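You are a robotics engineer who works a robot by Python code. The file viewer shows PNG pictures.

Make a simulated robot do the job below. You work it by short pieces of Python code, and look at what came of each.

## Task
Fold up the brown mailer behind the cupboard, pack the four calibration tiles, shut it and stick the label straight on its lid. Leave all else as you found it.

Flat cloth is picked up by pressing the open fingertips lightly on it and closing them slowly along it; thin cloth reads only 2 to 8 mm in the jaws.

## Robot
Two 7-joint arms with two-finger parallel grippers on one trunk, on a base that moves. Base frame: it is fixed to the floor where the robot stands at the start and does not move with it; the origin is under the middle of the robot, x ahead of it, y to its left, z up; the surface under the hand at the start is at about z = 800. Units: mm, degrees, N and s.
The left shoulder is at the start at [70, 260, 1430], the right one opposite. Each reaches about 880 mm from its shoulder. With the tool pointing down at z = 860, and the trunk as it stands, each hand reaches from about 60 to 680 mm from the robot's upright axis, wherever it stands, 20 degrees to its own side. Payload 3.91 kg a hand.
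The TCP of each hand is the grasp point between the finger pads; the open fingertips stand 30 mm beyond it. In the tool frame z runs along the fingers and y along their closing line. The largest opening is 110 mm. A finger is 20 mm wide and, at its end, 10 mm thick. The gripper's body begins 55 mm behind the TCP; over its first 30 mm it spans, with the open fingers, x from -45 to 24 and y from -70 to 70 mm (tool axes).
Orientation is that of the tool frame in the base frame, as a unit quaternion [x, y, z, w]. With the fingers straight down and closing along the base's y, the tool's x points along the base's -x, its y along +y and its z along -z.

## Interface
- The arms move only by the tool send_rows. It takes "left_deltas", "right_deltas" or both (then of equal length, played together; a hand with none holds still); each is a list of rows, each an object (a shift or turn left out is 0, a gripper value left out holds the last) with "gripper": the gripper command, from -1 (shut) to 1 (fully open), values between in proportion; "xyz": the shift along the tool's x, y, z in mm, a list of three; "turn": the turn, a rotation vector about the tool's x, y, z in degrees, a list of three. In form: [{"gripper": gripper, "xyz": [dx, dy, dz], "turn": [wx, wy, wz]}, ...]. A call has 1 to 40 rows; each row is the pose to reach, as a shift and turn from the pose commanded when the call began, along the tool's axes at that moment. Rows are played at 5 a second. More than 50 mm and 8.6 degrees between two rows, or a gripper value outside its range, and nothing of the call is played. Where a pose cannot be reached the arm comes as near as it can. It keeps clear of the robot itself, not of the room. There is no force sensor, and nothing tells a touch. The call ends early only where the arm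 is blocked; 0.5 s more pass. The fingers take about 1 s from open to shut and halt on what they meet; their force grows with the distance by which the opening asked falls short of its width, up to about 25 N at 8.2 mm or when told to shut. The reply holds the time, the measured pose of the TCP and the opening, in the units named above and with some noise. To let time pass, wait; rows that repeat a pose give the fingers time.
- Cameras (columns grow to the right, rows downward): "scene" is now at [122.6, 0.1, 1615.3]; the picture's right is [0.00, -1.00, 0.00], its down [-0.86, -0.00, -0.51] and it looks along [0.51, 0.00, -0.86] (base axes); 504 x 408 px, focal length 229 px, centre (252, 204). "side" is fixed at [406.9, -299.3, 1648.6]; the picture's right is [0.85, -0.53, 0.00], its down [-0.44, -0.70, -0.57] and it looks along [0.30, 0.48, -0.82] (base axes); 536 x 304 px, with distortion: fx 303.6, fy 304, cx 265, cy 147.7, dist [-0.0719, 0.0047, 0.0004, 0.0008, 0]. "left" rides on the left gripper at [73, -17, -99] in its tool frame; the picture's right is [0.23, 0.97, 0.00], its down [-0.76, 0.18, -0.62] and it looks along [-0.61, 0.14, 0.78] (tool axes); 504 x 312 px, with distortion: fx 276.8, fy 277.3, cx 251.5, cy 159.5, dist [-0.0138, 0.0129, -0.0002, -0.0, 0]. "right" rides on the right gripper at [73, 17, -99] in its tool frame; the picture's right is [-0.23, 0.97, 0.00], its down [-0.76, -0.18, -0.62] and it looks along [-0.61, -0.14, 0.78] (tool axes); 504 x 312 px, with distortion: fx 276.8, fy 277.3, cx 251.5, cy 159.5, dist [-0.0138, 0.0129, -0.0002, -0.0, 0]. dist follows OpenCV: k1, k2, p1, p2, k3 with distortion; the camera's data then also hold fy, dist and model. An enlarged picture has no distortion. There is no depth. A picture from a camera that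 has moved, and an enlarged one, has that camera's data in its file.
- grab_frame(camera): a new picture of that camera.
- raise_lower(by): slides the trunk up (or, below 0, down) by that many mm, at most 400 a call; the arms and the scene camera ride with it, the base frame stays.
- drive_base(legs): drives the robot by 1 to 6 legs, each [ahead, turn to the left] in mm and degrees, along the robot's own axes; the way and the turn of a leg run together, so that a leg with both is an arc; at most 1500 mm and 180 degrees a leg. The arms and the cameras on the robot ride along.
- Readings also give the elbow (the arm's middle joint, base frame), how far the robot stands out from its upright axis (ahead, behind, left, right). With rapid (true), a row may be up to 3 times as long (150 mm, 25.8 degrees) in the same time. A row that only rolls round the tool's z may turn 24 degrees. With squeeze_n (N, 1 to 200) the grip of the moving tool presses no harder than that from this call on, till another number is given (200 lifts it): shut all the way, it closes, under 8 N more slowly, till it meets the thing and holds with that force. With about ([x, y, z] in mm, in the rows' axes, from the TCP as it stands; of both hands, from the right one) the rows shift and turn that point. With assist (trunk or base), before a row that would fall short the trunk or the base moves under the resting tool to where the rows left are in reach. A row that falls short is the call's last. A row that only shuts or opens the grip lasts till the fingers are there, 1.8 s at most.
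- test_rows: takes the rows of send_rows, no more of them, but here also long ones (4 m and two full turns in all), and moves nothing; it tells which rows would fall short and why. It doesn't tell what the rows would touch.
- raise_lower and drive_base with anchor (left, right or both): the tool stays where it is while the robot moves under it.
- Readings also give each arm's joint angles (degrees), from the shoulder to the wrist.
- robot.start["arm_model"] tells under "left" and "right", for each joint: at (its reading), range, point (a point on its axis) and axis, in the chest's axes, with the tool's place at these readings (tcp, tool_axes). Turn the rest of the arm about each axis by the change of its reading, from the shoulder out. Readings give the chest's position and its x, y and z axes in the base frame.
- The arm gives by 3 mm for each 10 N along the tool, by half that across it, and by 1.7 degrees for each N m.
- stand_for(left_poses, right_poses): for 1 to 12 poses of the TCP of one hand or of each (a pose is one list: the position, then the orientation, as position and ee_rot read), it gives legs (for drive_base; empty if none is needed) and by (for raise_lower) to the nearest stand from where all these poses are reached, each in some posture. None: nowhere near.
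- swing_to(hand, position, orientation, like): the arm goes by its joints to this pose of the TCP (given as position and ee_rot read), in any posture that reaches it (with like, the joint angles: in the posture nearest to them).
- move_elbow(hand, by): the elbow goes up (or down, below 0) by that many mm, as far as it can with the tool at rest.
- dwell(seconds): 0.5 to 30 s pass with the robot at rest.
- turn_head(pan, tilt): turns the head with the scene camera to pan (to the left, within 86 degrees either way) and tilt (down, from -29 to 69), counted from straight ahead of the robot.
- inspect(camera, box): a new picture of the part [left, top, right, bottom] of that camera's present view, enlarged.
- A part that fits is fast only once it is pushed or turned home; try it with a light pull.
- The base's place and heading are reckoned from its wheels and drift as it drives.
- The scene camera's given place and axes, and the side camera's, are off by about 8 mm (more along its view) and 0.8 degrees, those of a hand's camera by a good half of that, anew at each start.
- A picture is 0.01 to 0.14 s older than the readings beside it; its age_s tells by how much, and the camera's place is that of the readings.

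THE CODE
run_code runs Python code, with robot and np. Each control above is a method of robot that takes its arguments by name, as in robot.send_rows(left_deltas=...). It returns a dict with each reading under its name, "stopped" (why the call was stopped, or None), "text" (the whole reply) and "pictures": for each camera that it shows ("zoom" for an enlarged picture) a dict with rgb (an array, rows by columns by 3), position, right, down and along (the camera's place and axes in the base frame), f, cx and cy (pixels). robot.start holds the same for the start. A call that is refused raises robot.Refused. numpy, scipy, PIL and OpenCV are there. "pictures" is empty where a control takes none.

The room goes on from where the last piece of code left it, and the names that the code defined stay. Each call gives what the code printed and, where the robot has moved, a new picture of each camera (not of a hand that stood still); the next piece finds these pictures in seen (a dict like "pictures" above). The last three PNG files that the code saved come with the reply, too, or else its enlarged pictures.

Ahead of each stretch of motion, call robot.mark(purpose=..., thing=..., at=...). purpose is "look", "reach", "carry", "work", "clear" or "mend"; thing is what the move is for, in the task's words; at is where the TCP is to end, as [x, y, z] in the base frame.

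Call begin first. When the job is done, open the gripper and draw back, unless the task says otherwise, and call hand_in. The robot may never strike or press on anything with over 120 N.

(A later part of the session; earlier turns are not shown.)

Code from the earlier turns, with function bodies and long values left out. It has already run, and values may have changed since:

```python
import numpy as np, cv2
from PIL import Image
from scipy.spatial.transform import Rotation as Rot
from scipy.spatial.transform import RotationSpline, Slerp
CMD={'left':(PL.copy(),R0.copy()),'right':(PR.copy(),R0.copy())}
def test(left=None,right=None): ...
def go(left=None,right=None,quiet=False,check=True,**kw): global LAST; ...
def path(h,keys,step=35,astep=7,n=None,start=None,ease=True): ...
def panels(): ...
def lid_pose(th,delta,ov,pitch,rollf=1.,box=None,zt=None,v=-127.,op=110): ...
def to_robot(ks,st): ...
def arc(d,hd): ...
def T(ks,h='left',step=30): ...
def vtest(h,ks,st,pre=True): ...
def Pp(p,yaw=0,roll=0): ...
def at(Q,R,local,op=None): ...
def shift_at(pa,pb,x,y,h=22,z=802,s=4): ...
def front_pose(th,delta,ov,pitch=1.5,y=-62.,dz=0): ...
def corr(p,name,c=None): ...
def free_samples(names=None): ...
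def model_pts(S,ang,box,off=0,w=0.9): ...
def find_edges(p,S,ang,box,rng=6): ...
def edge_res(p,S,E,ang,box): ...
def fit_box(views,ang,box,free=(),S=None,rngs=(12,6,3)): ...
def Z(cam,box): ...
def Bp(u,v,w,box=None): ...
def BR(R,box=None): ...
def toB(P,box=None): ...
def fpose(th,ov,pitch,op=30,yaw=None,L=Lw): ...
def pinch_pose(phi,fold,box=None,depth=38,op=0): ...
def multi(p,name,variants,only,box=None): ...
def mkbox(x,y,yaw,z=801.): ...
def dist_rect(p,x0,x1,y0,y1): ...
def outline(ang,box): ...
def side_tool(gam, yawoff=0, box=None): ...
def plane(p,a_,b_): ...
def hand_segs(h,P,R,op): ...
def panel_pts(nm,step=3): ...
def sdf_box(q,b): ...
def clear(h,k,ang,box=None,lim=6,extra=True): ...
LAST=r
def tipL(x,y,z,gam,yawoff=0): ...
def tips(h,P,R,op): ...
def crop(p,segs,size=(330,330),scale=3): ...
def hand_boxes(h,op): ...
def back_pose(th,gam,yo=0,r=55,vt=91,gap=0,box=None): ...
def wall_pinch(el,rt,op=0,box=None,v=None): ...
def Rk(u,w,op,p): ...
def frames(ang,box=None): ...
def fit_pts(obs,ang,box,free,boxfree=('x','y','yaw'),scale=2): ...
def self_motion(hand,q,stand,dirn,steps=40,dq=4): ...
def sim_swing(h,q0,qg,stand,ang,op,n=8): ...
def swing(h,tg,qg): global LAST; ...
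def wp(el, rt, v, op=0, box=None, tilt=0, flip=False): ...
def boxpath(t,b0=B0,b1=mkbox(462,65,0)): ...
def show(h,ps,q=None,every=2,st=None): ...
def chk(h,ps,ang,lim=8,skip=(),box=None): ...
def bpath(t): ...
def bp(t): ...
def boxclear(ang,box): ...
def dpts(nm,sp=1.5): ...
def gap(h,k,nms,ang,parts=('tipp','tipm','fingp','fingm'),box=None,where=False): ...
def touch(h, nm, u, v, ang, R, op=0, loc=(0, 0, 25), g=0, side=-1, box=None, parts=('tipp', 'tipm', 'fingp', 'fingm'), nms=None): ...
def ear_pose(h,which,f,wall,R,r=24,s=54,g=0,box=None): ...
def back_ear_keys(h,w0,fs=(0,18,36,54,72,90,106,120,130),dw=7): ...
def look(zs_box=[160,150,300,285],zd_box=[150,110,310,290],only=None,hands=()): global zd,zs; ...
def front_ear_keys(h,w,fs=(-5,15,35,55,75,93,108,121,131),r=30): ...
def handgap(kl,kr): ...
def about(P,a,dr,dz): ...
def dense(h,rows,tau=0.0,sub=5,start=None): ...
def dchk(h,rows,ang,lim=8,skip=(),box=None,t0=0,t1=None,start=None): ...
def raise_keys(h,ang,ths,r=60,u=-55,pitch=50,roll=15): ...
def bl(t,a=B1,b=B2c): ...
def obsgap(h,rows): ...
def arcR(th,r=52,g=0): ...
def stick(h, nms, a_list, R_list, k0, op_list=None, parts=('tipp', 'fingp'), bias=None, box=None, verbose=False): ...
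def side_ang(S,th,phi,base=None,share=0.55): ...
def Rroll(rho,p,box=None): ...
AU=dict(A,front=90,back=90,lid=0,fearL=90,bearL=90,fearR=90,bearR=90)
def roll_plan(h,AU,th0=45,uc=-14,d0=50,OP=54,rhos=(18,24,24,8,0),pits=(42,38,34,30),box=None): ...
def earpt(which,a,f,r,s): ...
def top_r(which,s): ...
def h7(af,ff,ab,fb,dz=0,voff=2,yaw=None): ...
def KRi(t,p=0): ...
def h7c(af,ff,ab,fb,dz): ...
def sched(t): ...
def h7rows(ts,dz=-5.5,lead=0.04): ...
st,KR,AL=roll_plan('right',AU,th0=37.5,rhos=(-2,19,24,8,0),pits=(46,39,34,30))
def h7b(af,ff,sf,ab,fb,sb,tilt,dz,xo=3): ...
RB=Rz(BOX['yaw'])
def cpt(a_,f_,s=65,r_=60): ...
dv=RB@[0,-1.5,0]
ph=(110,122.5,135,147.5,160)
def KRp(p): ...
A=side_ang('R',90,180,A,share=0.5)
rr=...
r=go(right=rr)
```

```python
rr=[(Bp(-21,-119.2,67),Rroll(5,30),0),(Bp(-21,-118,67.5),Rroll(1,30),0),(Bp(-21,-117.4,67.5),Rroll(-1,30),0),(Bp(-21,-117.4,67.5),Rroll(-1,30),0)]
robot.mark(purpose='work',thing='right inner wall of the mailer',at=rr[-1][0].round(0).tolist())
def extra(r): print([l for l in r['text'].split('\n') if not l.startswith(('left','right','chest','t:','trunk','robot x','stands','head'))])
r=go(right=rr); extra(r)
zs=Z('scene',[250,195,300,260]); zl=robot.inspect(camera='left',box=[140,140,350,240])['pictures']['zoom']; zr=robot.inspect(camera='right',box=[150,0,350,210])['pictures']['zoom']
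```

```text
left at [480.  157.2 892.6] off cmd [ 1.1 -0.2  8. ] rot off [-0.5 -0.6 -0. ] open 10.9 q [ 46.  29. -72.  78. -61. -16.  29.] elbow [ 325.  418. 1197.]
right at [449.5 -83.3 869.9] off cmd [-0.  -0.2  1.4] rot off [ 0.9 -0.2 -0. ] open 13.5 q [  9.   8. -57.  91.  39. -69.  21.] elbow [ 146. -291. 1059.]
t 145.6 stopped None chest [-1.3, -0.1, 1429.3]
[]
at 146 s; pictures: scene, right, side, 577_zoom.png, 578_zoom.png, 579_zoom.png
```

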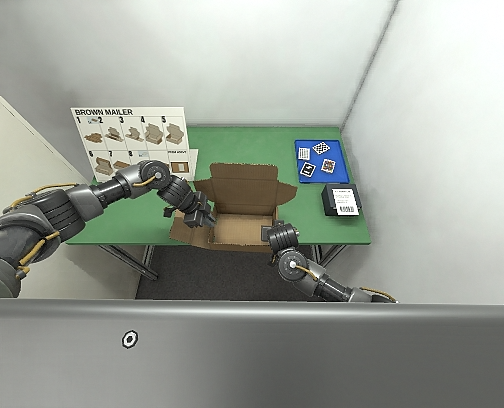

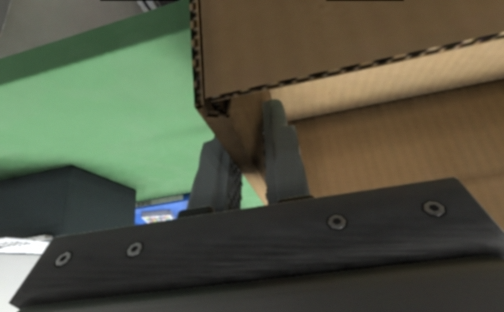

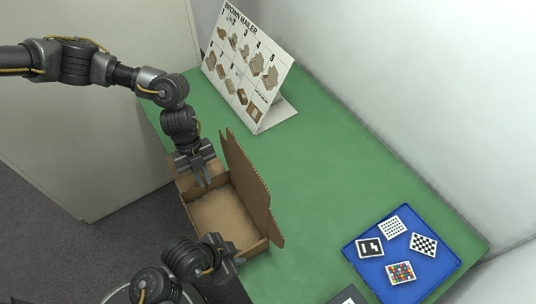

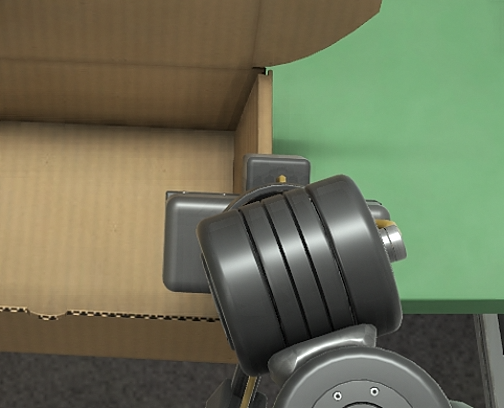

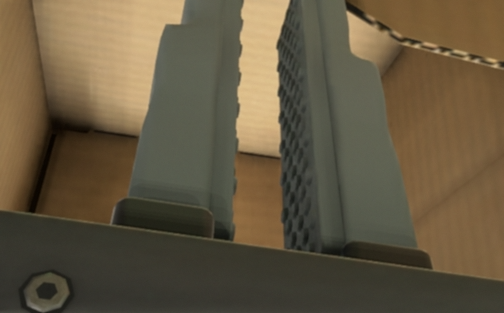

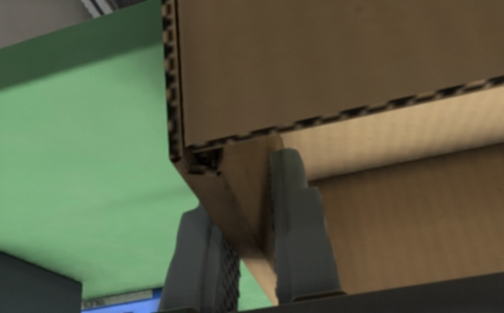

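```python
rr=[(Bp(-21,-116.3,67.5),Rroll(-5,30),0),(Bp(-21,-115.6,67.5),Rroll(-8,30),0),(Bp(-21,-116.3,67.5),Rroll(-4,30),0),(Bp(-21,-117.2,67.5),Rroll(1,30),0),(Bp(-21,-117.2,67.5),Rroll(1,30),0)]
r=go(right=rr); extra(r)
zs=Z('scene',[250,195,300,260]); zl=robot.inspect(camera='left',box=[140,140,350,240])['pictures']['zoom']; zr=robot.inspect(camera='right',box=[150,0,350,210])['pictures']['zoom']
```

```text
left at [480.2 157.5 891.4] off cmd [1.3 0.1 6.8] rot off [-0.6 -0.6 -0.3] open 4.3 q [ 46.  29. -72.  78. -61. -16.  29.] elbow [ 326.  420. 1200.]
right at [450.9 -84.3 868. ] off cmd [ 1.4 -1.4 -0.5] rot off [-0.7 -0.1 -0.1] open 8.9 q [  8.   8. -55.  91.  38. -68.  21.] elbow [ 144. -292. 1057.]
t 147.3 stopped None chest [-1.6, -1.3, 1430.4]
[]
at 147 s; pictures: scene, right, left, side, 583_zoom.png, 584_zoom.png, 585_zoom.png
```

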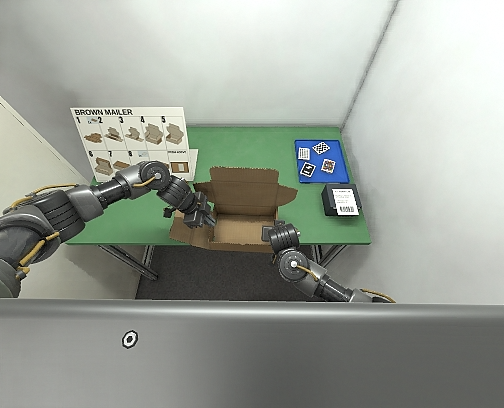

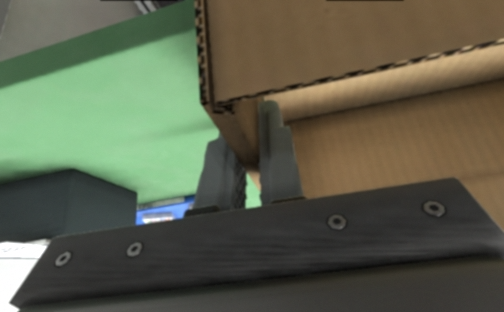

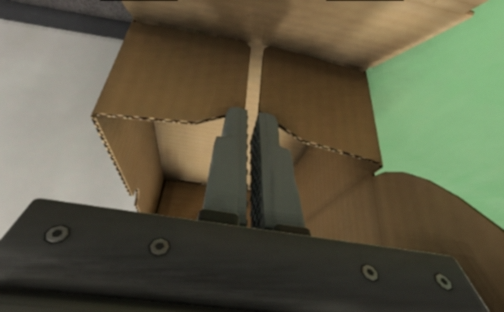

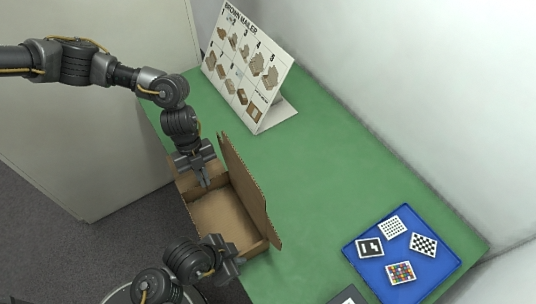

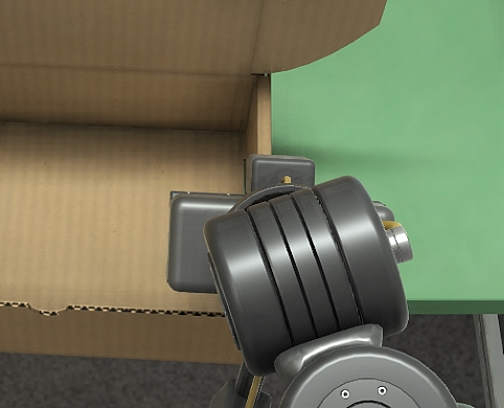

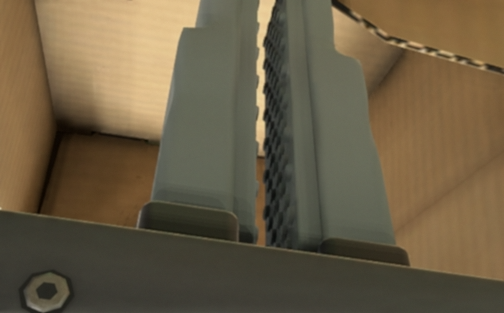

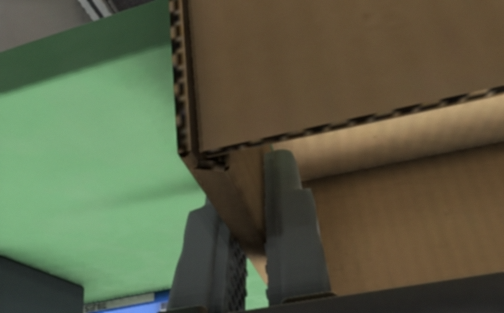

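```python
rr=[(Bp(-21,-117.2,64),Rroll(-2,30),0),(Bp(-21,-116.8,59),Rroll(-5,30),0),(Bp(-21,-116.8,57),Rroll(-5,30),0)]
r=go(right=rr); extra(r)
zs=Z('scene',[250,195,300,260]); zl=robot.inspect(camera='left',box=[150,165,250,225])['pictures']['zoom']; zr=robot.inspect(camera='right',box=[170,60,290,180])['pictures']['zoom']
```

```text
left at [480.1 157.3 891.5] off cmd [ 1.2 -0.1  6.9] rot off [-0.7 -0.8 -0.2] open 4.2 q [ 46.  29. -72.  78. -60. -16.  28.] elbow [ 325.  415. 1200.]
right at [449.8 -83.7 866.2] off cmd [ 0.3 -1.2  8.2] rot off [ 1.7 -0.2 -0.2] open 9.7 q [ 12.   8. -62.  88.  45. -70.  19.] elbow [ 162. -289. 1063.]
t 148.1 stopped None chest [-2.0, -1.3, 1430.9]
[]
at 148 s; pictures: scene, right, side, 589_zoom.png, 590_zoom.png, 591_zoom.png
```

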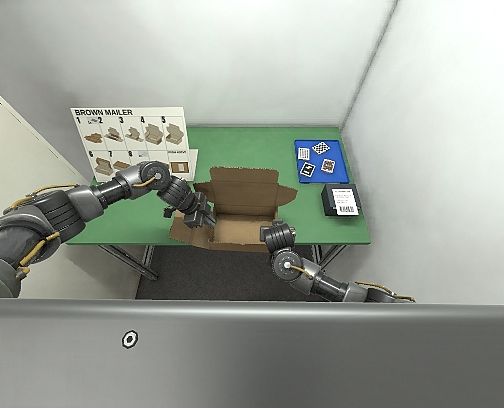

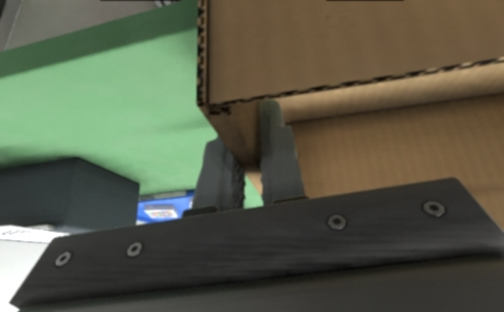

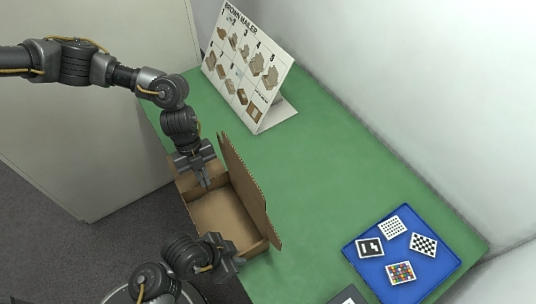

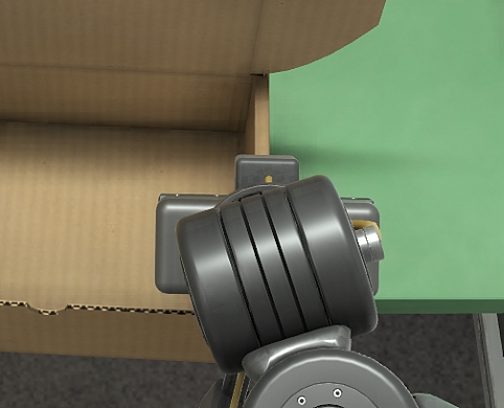

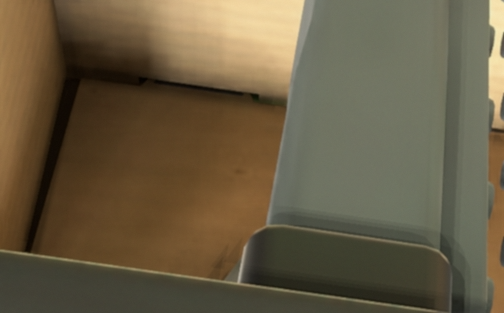

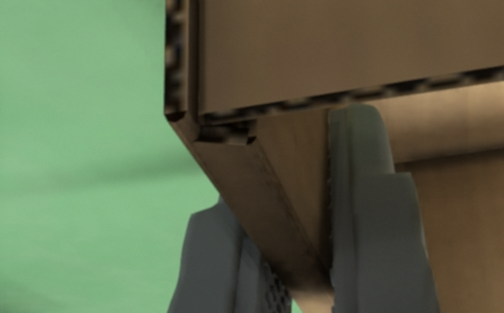

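```python
zl=robot.inspect(camera='left',box=[160,172,220,208])['pictures']['zoom']
zs=Z('scene',[255,205,290,240])
im=cv2.resize(zl['rgb'],None,fx=2,fy=2,interpolation=cv2.INTER_CUBIC); im=np.clip((im.astype(float)/255)**0.6*255*1.2,0,255).astype(np.uint8); Image.fromarray(im).save('a.png')
im=cv2.resize(zs['rgb'],None,fx=2,fy=2,interpolation=cv2.INTER_CUBIC); Image.fromarray(im).save('b.png')
print(zl['f'],zl['position'],np.linalg.norm(zl['position']-Bp(-40,-113,0)))
print(LAST.keys())
```

```text
2319.6 [467.2 263.3 955. ] 376.24375753999163
dict_keys(['stopped', 'text', 't', 'left_position', 'left_ee_rot', 'left_opening', 'left_joint angles', 'left_elbow', 'right_position', 'right_ee_rot', 'right_opening', 'right_joint angles', 'right_elbow', "right joints allow a turn about the tool's z of", 'trunk travel left (down, up)', 'robot x, y, heading', 'stands out', 'chest position', 'chest axes', 'head pan, tilt', 'pictures'])
at 148 s; pictures: a.png, b.png
```

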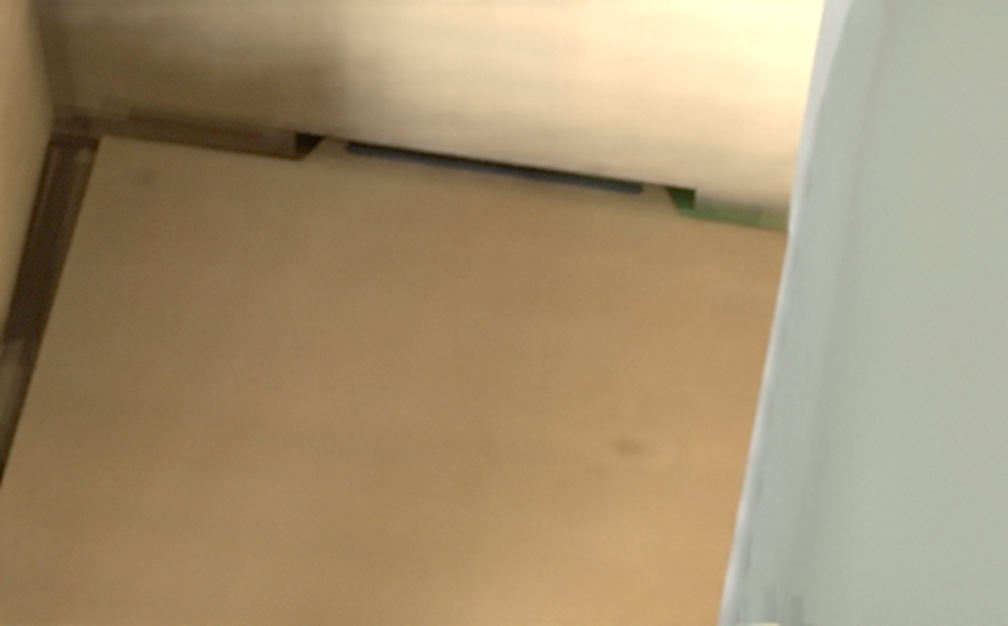

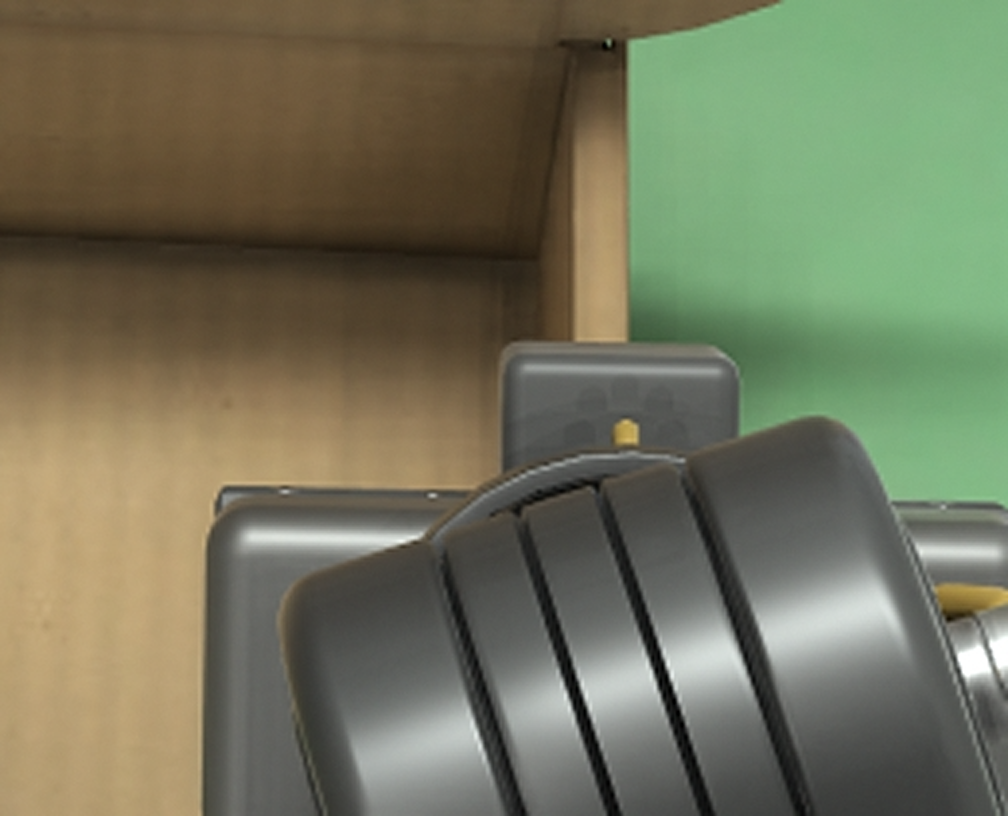

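```python
rr=[(Bp(-21,-117.2,63),Rroll(-2,30),0),(Bp(-21,-117.4,65),Rroll(0,30),12),(Bp(-21,-117.4,65),Rroll(0,30),22),(Bp(-21,-117.4,65),Rroll(0,30),22)]
r=go(right=rr); extra(r)
zl=robot.inspect(camera='left',box=[160,172,220,208])['pictures']['zoom']; zr=robot.inspect(camera='right',box=[170,60,290,180])['pictures']['zoom']; zs=Z('scene',[250,195,300,260])
```

```text
left at [480.  157.1 891.5] off cmd [ 1.1 -0.3  6.9] rot off [-0.3 -0.5 -0.2] open 4.1 q [ 46.  29. -72.  78. -61. -16.  29.] elbow [ 326.  421. 1195.]
right at [450.6 -83.3 866.7] off cmd [ 1.1 -0.2  0.7] rot off [-0. -0. -0.] open 21.6 q [  9.   8. -56.  90.  39. -68.  20.] elbow [ 143. -290. 1059.]
t 149.0 stopped None chest [-0.9, -1.2, 1430.0]
[]
at 149 s; pictures: scene, right, side, 597_zoom.png, 598_zoom.png, 599_zoom.png
```

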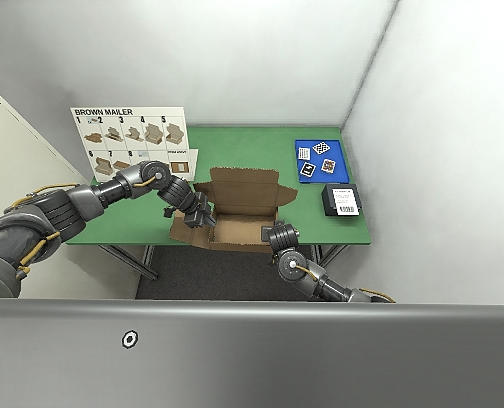

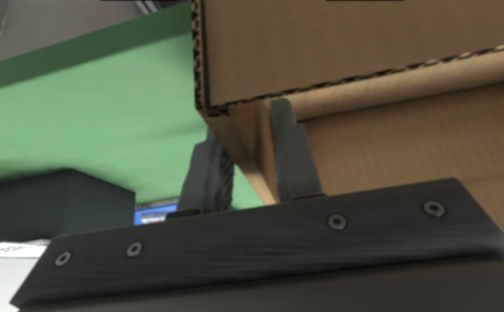

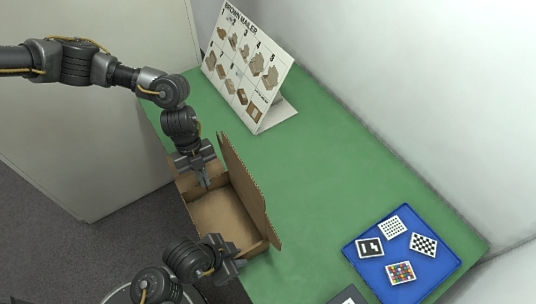

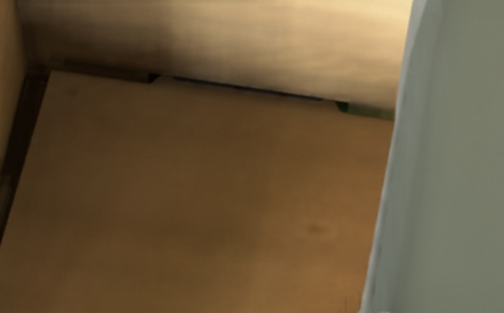

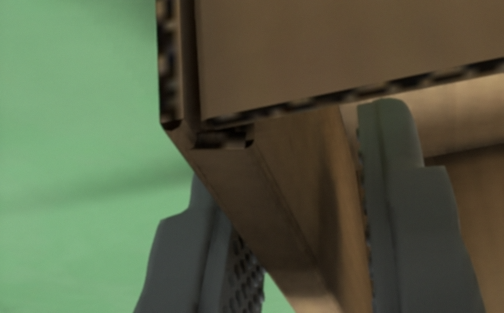

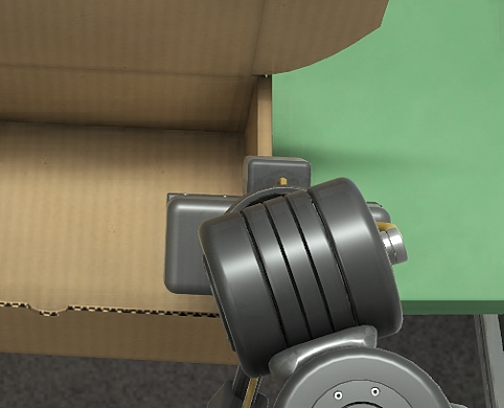

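```python
A.update(front=90,back=90,lid=-1,outL=31,fearL=86,bearL=86,fearR=90,bearR=90)
AU2=side_ang('R',90,180,AU,share=0.5)
stL,KL,ALL=roll_plan('left',AU2,th0=22.5,rhos=(4,20,22,-4,0),pits=(46,39,34,30))
def KLi(t,p=0): return KL[[i for i,s in enumerate(stL) if abs(s[0]-t)<0.1 and abs(s[1]-p)<0.1][0]]
for s in ((25,0),(30,0),(45,0),(70,0),(90,0),(90,45),(90,90),(90,120),(90,150),(90,180)):
    k=KLi(*s); a=side_ang('L',*s,AU2); w=gap('left',k,['inL'],a,('tipm','fingm'),where=True)
    print(s,toB(k[0]).round(0),round(k[2]),w[2].round(0),w[3],'A',round(gap('left',k,['outL','rimL','inL'],a,('tipp','fingp')),1),[c for c in clear('left',k,a,lim=8) if not c.startswith(('tip','fing')) or 'table' in c or 'front' in c])
P0,R0L=CMD['left']
rel=[(P0+[0,0,4],R0L,6.6),(P0+RB@[0,2,9],R0L,10),(P0+RB@[0,5,14],R0L,15),(P0+RB@[0,8,24],R0L,20)]
k25=KLi(25)
mid=[(Bp(-12,190,132),BR(Pp(14,-62,-18)),32),(Bp(-32,290,122),BR(Pp(34,-22,-9)),48),(k25[0]+RB@[-6,20,22],k25[1],54)]
pm=path('left',mid,start=rel[-1],step=34,ease=False)
dchk('left',pm,A,lim=14,start=rel[-1],t0=1)
rr=[(Bp(-21,-117.4,65),Rroll(0,30),0),(Bp(-21,-117.4,63),Rroll(0,30),0)]
rowsL=[(P0,R0L,6.6)]+rel+pm
print(len(rowsL),test(left=rowsL,right=rr)); show('left',rowsL+KL[1:],every=6)
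```

```text
(25, 0) [-26. 305.  71.] 54 [-32. 277.] fingm A 68.5 []
(30, 0) [-26. 299.  84.] 54 [-34. 277.] fingm A 68.5 []
(45, 0) [-26. 274. 116.] 54 [-32. 277.] fingm A 68.5 []
(70, 0) [-26. 216. 145.] 54 [-34. 277.] fingm A 68.5 []
(90, 0) [-25. 165. 148.] 54 [-14. 253.] tipm A 59.9 []
(90, 45) [-24. 129. 131.] 54 [-14. 250.] tipm A 28.1 []
(90, 90) [-22. 109. 100.] 49 [-14. 241.] tipm A 0.2 []
(90, 120) [-22. 108.  82.] 44 [-14. 242.] tipm A 0.2 []
(90, 150) [-21. 107.  73.] 28 [-14. 242.] tipm A 0.1 []
(90, 180) [-20. 116.  67.] 8 [ -4. 232.] tipm A 0.1 []
left closest (mm,row,lag): {'tipm/inL': (6.0, 10.75, 0.18)}
19 every row is in reach
   6 [477. 179. 918.] [ 45.  34. -69.  87. -62. -20.  39.] elb [ 312.  449. 1207.] err 0
   12 [459. 276. 930.] [ 28.  51. -60. 106. -39. -35.  60.] elb [ 206.  539. 1211.] err 0
   18 [453. 353. 904.] [  7.  54. -55. 104.   4. -36.  63.] elb [ 120.  552. 1193.] err 0
   24 [458. 326. 896.] [  6.  49. -55. 103.  12. -39.  60.] elb [ 116.  527. 1164.] err 0
   30 [458. 298. 925.] [  7.  48. -54. 109.  10. -45.  62.] elb [ 121.  526. 1164.] err 0
   36 [457. 263. 942.] [  9.  47. -53. 113.   1. -48.  71.] elb [ 132.  521. 1162.] err 0
   42 [455. 224. 949.] [ 11.  45. -53. 114.  -6. -49.  79.] elb [ 145.  507. 1152.] err 0
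   48 [455. 190. 947.] [ 13.  41. -53. 113. -11. -49.  84.] elb [ 155.  490. 1140.] err 0
   54 [455. 166. 935.] [ 14.  38. -54. 110. -12. -50.  84.] elb [ 163.  471. 1128.] err 0
   60 [456. 149. 915.] [ 14.  35. -55. 106. -12. -49.  83.] elb [ 167.  453. 1118.] err 0
   66 [456. 143. 894.] [ 14.  33. -55. 102. -13. -46.  83.] elb [ 169.  444. 1113.] err 0
   72 [457. 141. 880.] [ 17.  30. -59. 100.  -9. -56.  77.] elb [ 183.  425. 1107.] err 0
   78 [458. 142. 871.] [ 23.  26. -71.  97.   0. -72.  69.] elb [ 218.  400. 1110.] err 0
   82 [458. 150. 868.] [ 19.  27. -63.  97.  -6. -67.  70.] elb [ 199.  407. 1104.] err 0
at 149 s; pictures: scene, side
```

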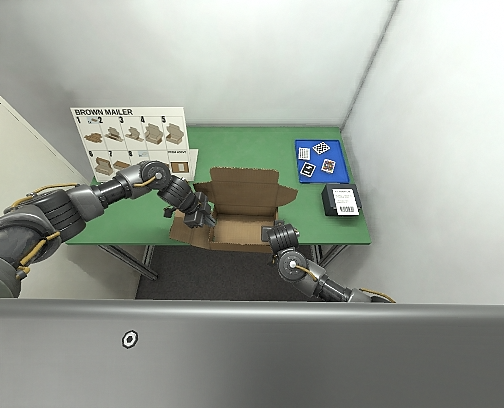

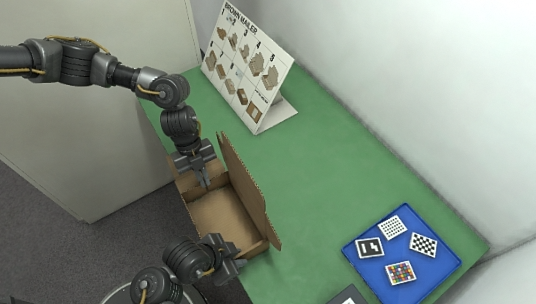

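```python
mid=[(Bp(-12,190,136),BR(Pp(14,-62,-18)),32),(Bp(-32,298,134),BR(Pp(34,-22,-9)),48),(k25[0]+RB@[-4,20,26],k25[1],54)]
pm=path('left',mid,start=rel[-1],step=34,ease=False)
dchk('left',pm,A,lim=16,start=rel[-1],t0=1)
rowsL=[(P0,R0L,6.6)]+rel+pm
robot.mark(purpose='reach',thing='left inner wall of the mailer',at=rowsL[-1][0].round(0).tolist())
r=go(left=rowsL,right=rr); extra(r)
look([170,160,300,275],[150,130,290,290])
```

```text
left closest (mm,row,lag): {}
left at [456.6 359.2 900.5] off cmd [ 1.  -0.3  2.2] rot off [-0.2 -0.3 -0.4] open 54.5 q [  6.  53. -55. 102.  11. -35.  64.] elbow [ 116.  547. 1184.]
right at [450.5 -83.4 867.1] off cmd [ 1.  -0.3  3.1] rot off [-0.2 -0.2 -0.1] open 8.9 q [  9.   8. -56.  90.  39. -68.  20.] elbow [ 145. -288. 1060.]
t 154.8 stopped None chest [-0.1, 0.1, 1429.5]
[]
at 155 s; pictures: scene, right, left, side, a.png, b.png
```

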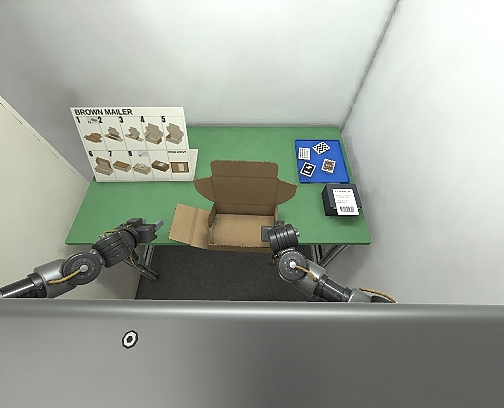

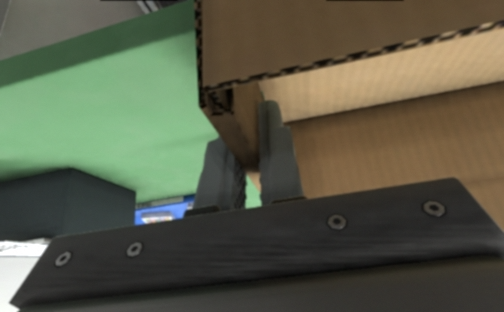

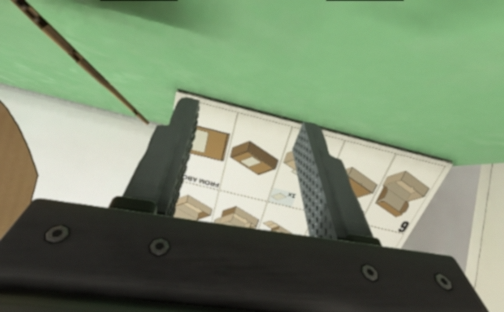

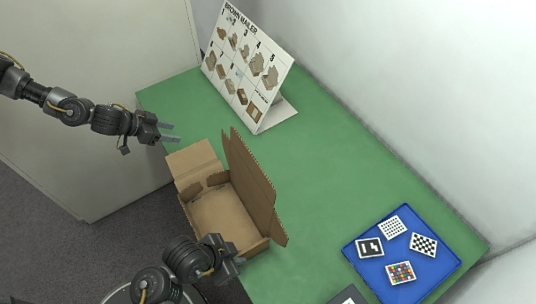

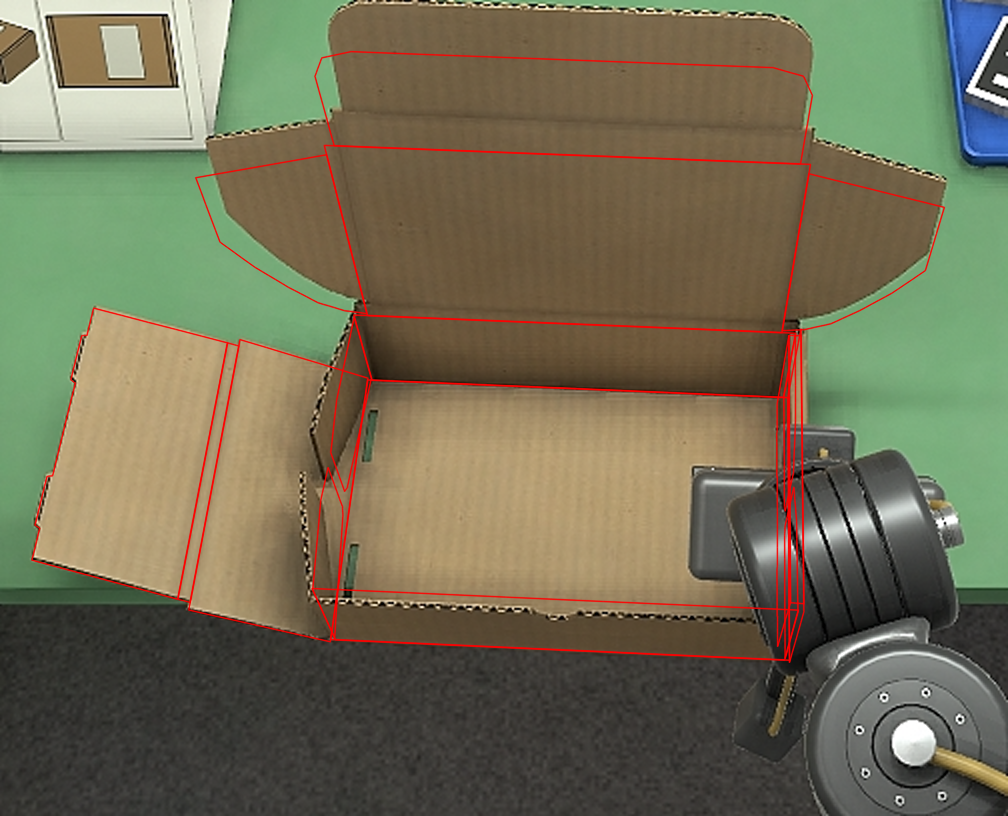

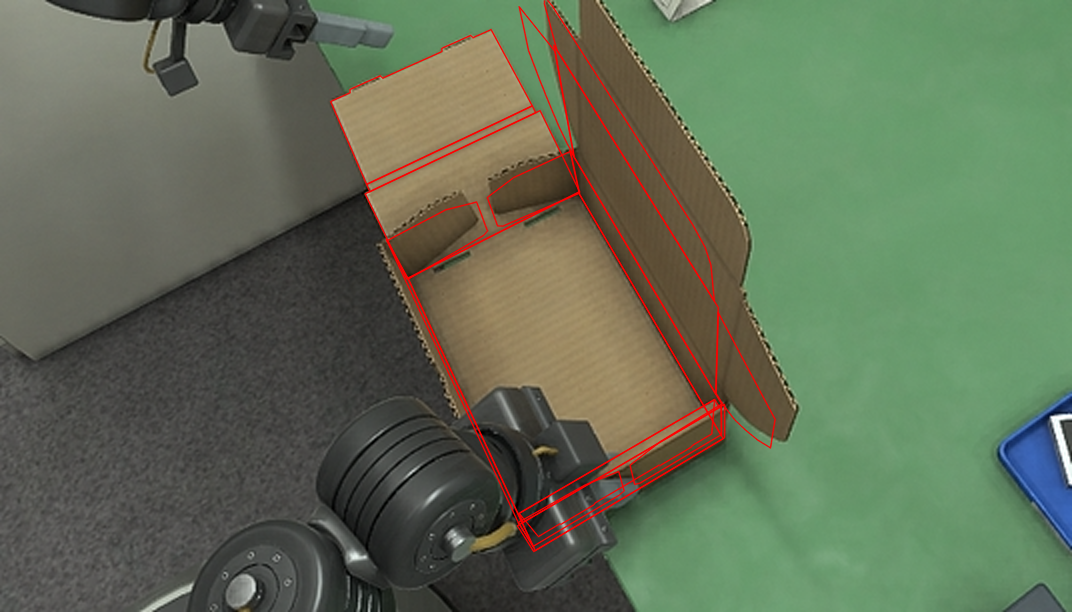

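```python
A.update(front=86,back=84.5,fearL=77,bearL=77)
def KLc(t,p=0):
    k=KLi(t,p); return (k[0]+np.array([-1,0,-2.2]),k[1],k[2])
rl=[(KLc(25)[0]+RB@[0,12,10],KLc(25)[1],54),(KLc(27.5)[0]+RB@[0,2,0],KLc(27.5)[1],54)]+[KLc(t) for t in (32.5,37.5,45,50,55)]
robot.mark(purpose='work',thing='left side wall of the mailer',at=KLc(90)[0].round(0).tolist())
r=go(left=rl); extra(r)
A.update(outL=55,fearL=85,bearL=85)
look([170,160,300,275],[150,130,290,290])
```

```text
left at [456.5 287.9 930.9] off cmd [0.3 0.9 1.6] rot off [-0.4 -0.2 -0.1] open 54.4 q [  9.  49. -55. 110.   8. -46.  66.] elbow [ 129.  527. 1165.]
right at [450.5 -83.3 867.1] off cmd [ 1.  -0.2  3.1] rot off [-0.1 -0.2 -0. ] open 8.9 q [  9.   8. -56.  90.  39. -68.  20.] elbow [ 145. -288. 1060.]
t 156.6 stopped None chest [-0.3, -1.1, 1430.2]
[]
at 157 s; pictures: scene, left, side, a.png, b.png
```

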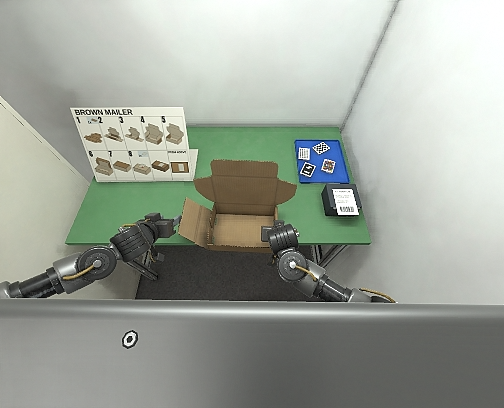

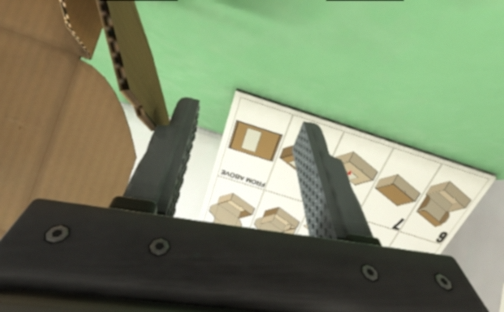

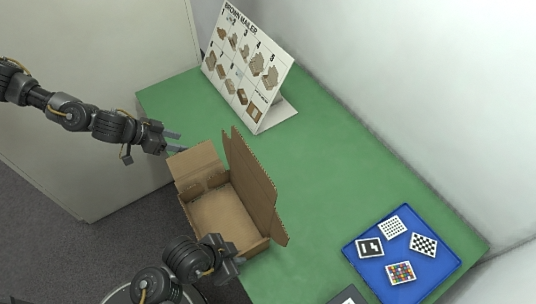

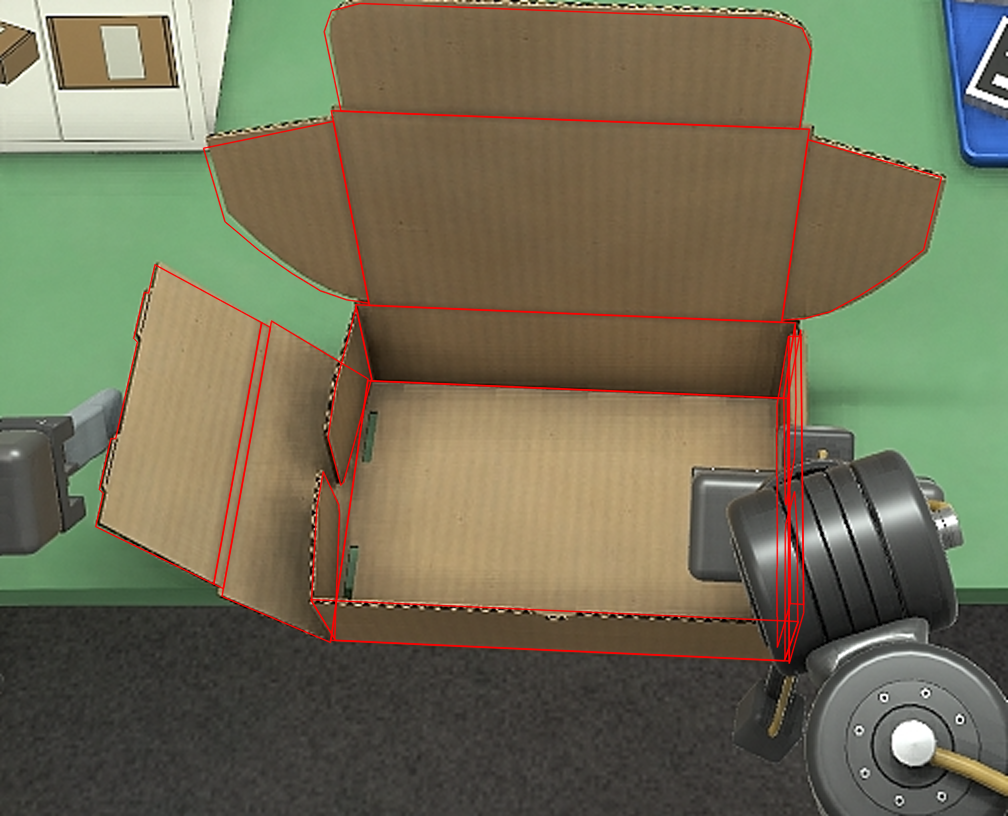

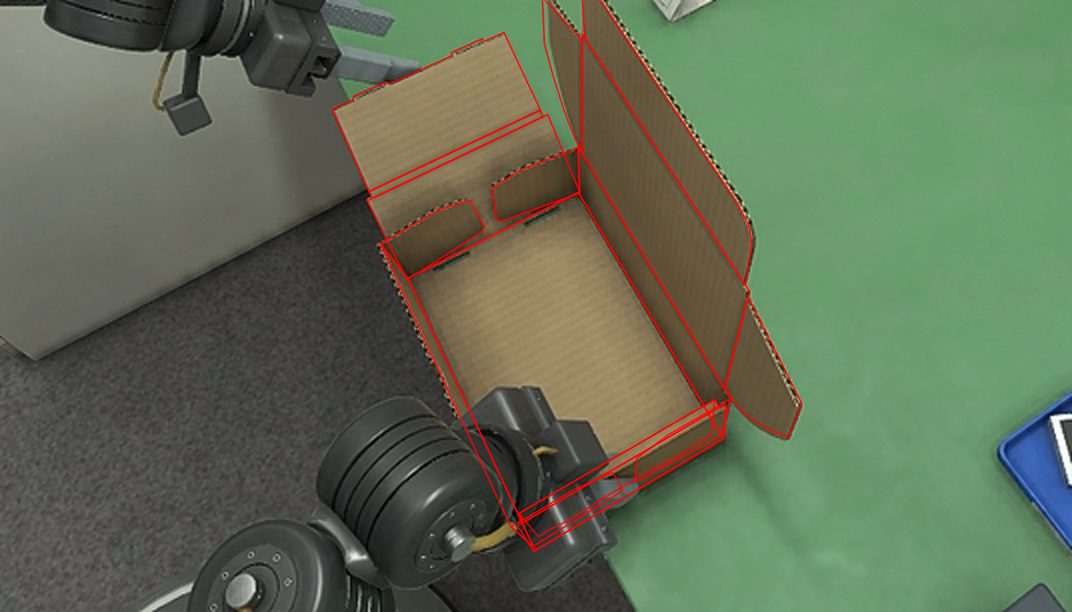

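```python
stL,KL,ALL=roll_plan('left',AU2,th0=22.5,rhos=(4,20,20,-12,0),pits=(46,39,34,30))
def KLg(p):
    k=KLi(90,p); a=side_ang('L',90,p,AU2)
    if p>=90:
        for it in range(6):
            g=gap('left',(k[0],k[1],k[2]+8) if False else k,['outL','rimL'],a,('tipp','fingp'))
            d=(0.3-g) if g>-0.9 else 2.0
            k=(k[0]+k[1][:,1]*d/2,k[1],k[2]+d)
    return (k[0]+np.array([-1,0,-2.0]),k[1],k[2])
rl=[KLc(t) for t in (60,67.5,75,82.5,90)]+[KLg(p) for p in (15,30,45,60,75,90,105,115,125,135,145,150)]
rl=[(k[0],k[1],0.5*(k[2]+rl[min(i+1,len(rl)-1)][2])) for i,k in enumerate(rl)]
print([(toB(k[0]).round(0),round(k[2])) for k in rl[7:]])
robot.mark(purpose='work',thing='left inner wall of the mailer',at=rl[-1][0].round(0).tolist())
r=go(left=rl); extra(r)
A=side_ang('L',90,150,A); A.update(fearL=90,bearL=90)
look([180,180,280,270],[160,140,260,240])
```

```text
[(array([-25., 129., 130.]), 53), (array([-24., 119., 120.]), 51), (array([-24., 112., 110.]), 49), (array([-23., 108.,  99.]), 48), (array([-23., 108.,  88.]), 47), (array([-23., 107.,  83.]), 44), (array([-23., 106.,  80.]), 39), (array([-22., 104.,  77.]), 35), (array([-22., 104.,  74.]), 32), (array([-22., 105.,  73.]), 32)]
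left at [456.5 137.9 877.8] off cmd [ 0.2 -1.1  4.3] rot off [-0.3 -0.2 -0.2] open 32.3 q [ 24.  26. -73.  97.   4. -73.  67.] elbow [ 220.  398. 1115.]
right at [450.4 -83.8 867. ] off cmd [ 0.9 -0.7  3. ] rot off [-0.2 -0.2 -0.2] open 8.9 q [  9.   8. -56.  90.  40. -68.  20.] elbow [ 145. -288. 1060.]
t 161.0 stopped None chest [-0.7, -1.1, 1430.0]
[]
at 161 s; pictures: scene, left, side, a.png, b.png
```

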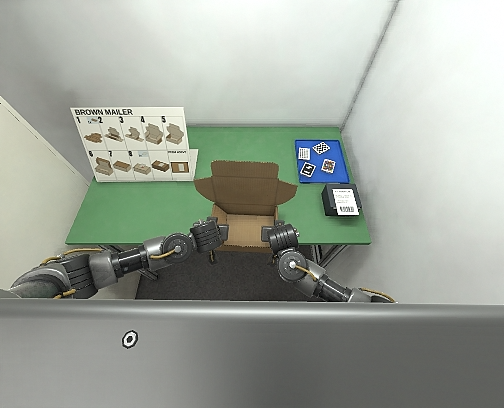

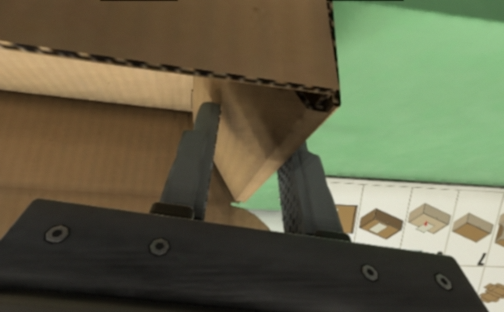

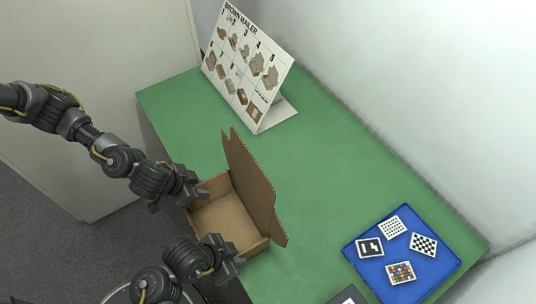

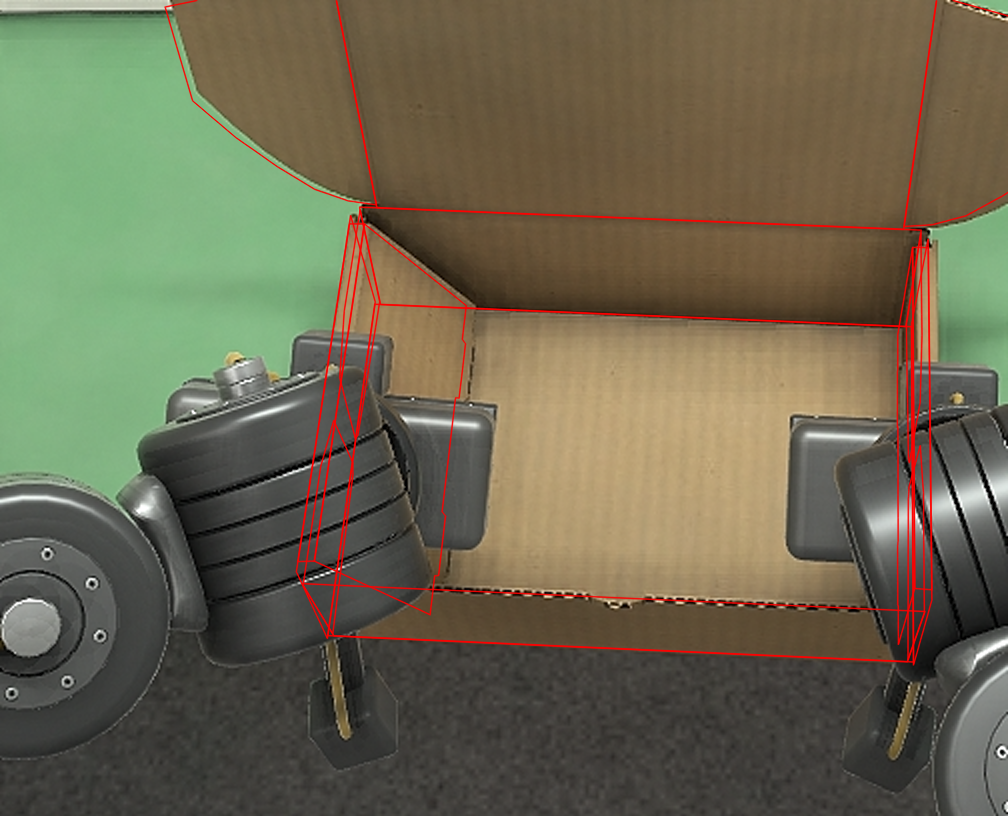

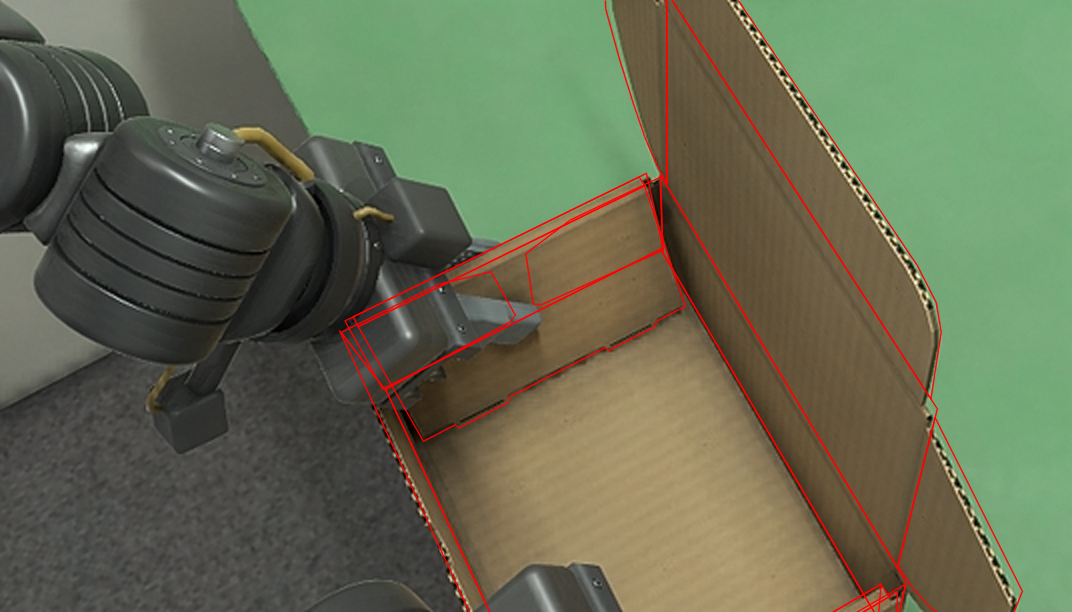

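```python
def Lq(v,w,rho,op,u=-22): return (Bp(u,v,w)+[-0.5,0,0],Rroll(-rho,30.5),op)
rl=[Lq(107.5,70.5,-6.5,25),Lq(110,69.5,-6.5,19),Lq(112.5,69.8,-4.5,12),Lq(114.6,70.3,-1.5,0),Lq(115.8,70.6,1,0),Lq(115.8,70.6,1,0)]
r=go(left=rl); extra(r)
zd=Z('side',[190,160,240,210]); zl=robot.inspect(camera='left',box=[190,40,350,200])['pictures']['zoom']; zs=Z('scene',[195,195,245,260])
```

```text
left at [457.7 149.5 875.1] off cmd [ 1.5 -0.5  3.5] rot off [-0.8 -0.6 -0.1] open 11.9 q [ 19.  28. -63.  98.  -5. -66.  71.] elbow [ 197.  415. 1108.]
right at [450.5 -83.8 867. ] off cmd [ 1.  -0.7  3. ] rot off [-0.3 -0.2 -0.1] open 8.9 q [  9.   8. -56.  90.  39. -68.  20.] elbow [ 145. -290. 1060.]
t 162.7 stopped None chest [-0.6, -1.1, 1430.2]
[]
at 163 s; pictures: scene, left, side, 620_zoom.png, 621_zoom.png, 622_zoom.png
```

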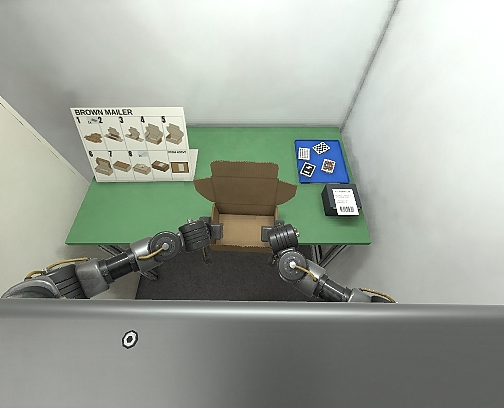

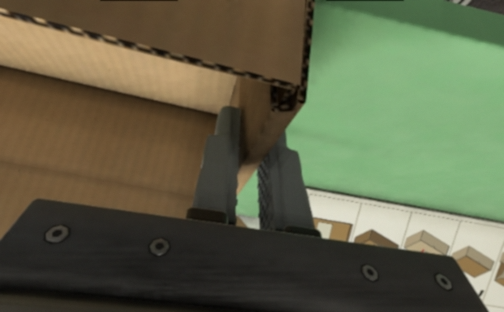

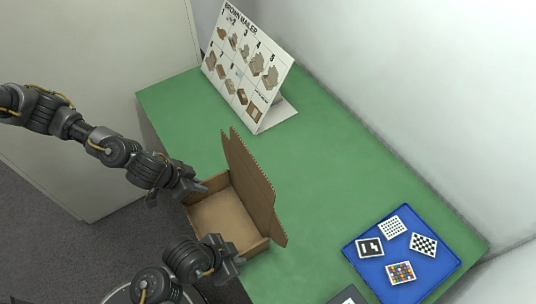

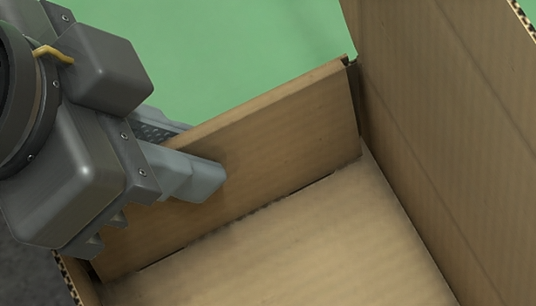

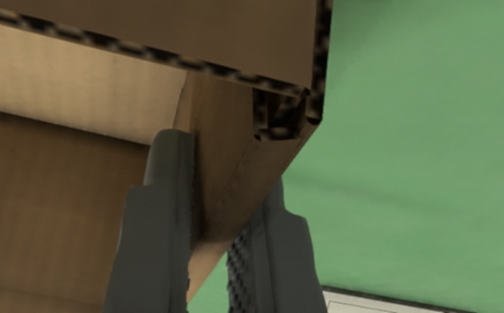

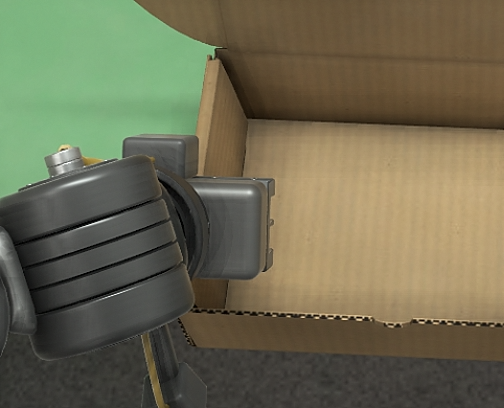

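```python
rl=[Lq(114.8,70.8,-4,0),Lq(114.0,70.8,-8.5,0),Lq(114.8,71,-4,0),Lq(115.8,71.2,1.5,0),Lq(115.8,71.2,1.5,0)]
r=go(left=rl); extra(r)
zd=Z('side',[190,160,240,210]); zl=robot.inspect(camera='left',box=[190,40,350,200])['pictures']['zoom']; zs=Z('scene',[195,195,245,260])
```

```text
left at [457.9 151.6 875. ] off cmd [1.7 1.6 2.8] rot off [ 0.6 -0.4  0.1] open 8.4 q [ 18.  28. -63.  98.  -4. -67.  68.] elbow [ 194.  411. 1103.]
right at [450.6 -83.7 867. ] off cmd [ 1.1 -0.6  3. ] rot off [-0.2 -0.4  0.1] open 8.9 q [  9.   8. -56.  90.  39. -68.  20.] elbow [ 146. -289. 1060.]
t 164.0 stopped None chest [-0.5, -1.2, 1430.2]
[]
at 164 s; pictures: scene, side, 626_zoom.png, 627_zoom.png, 628_zoom.png
```

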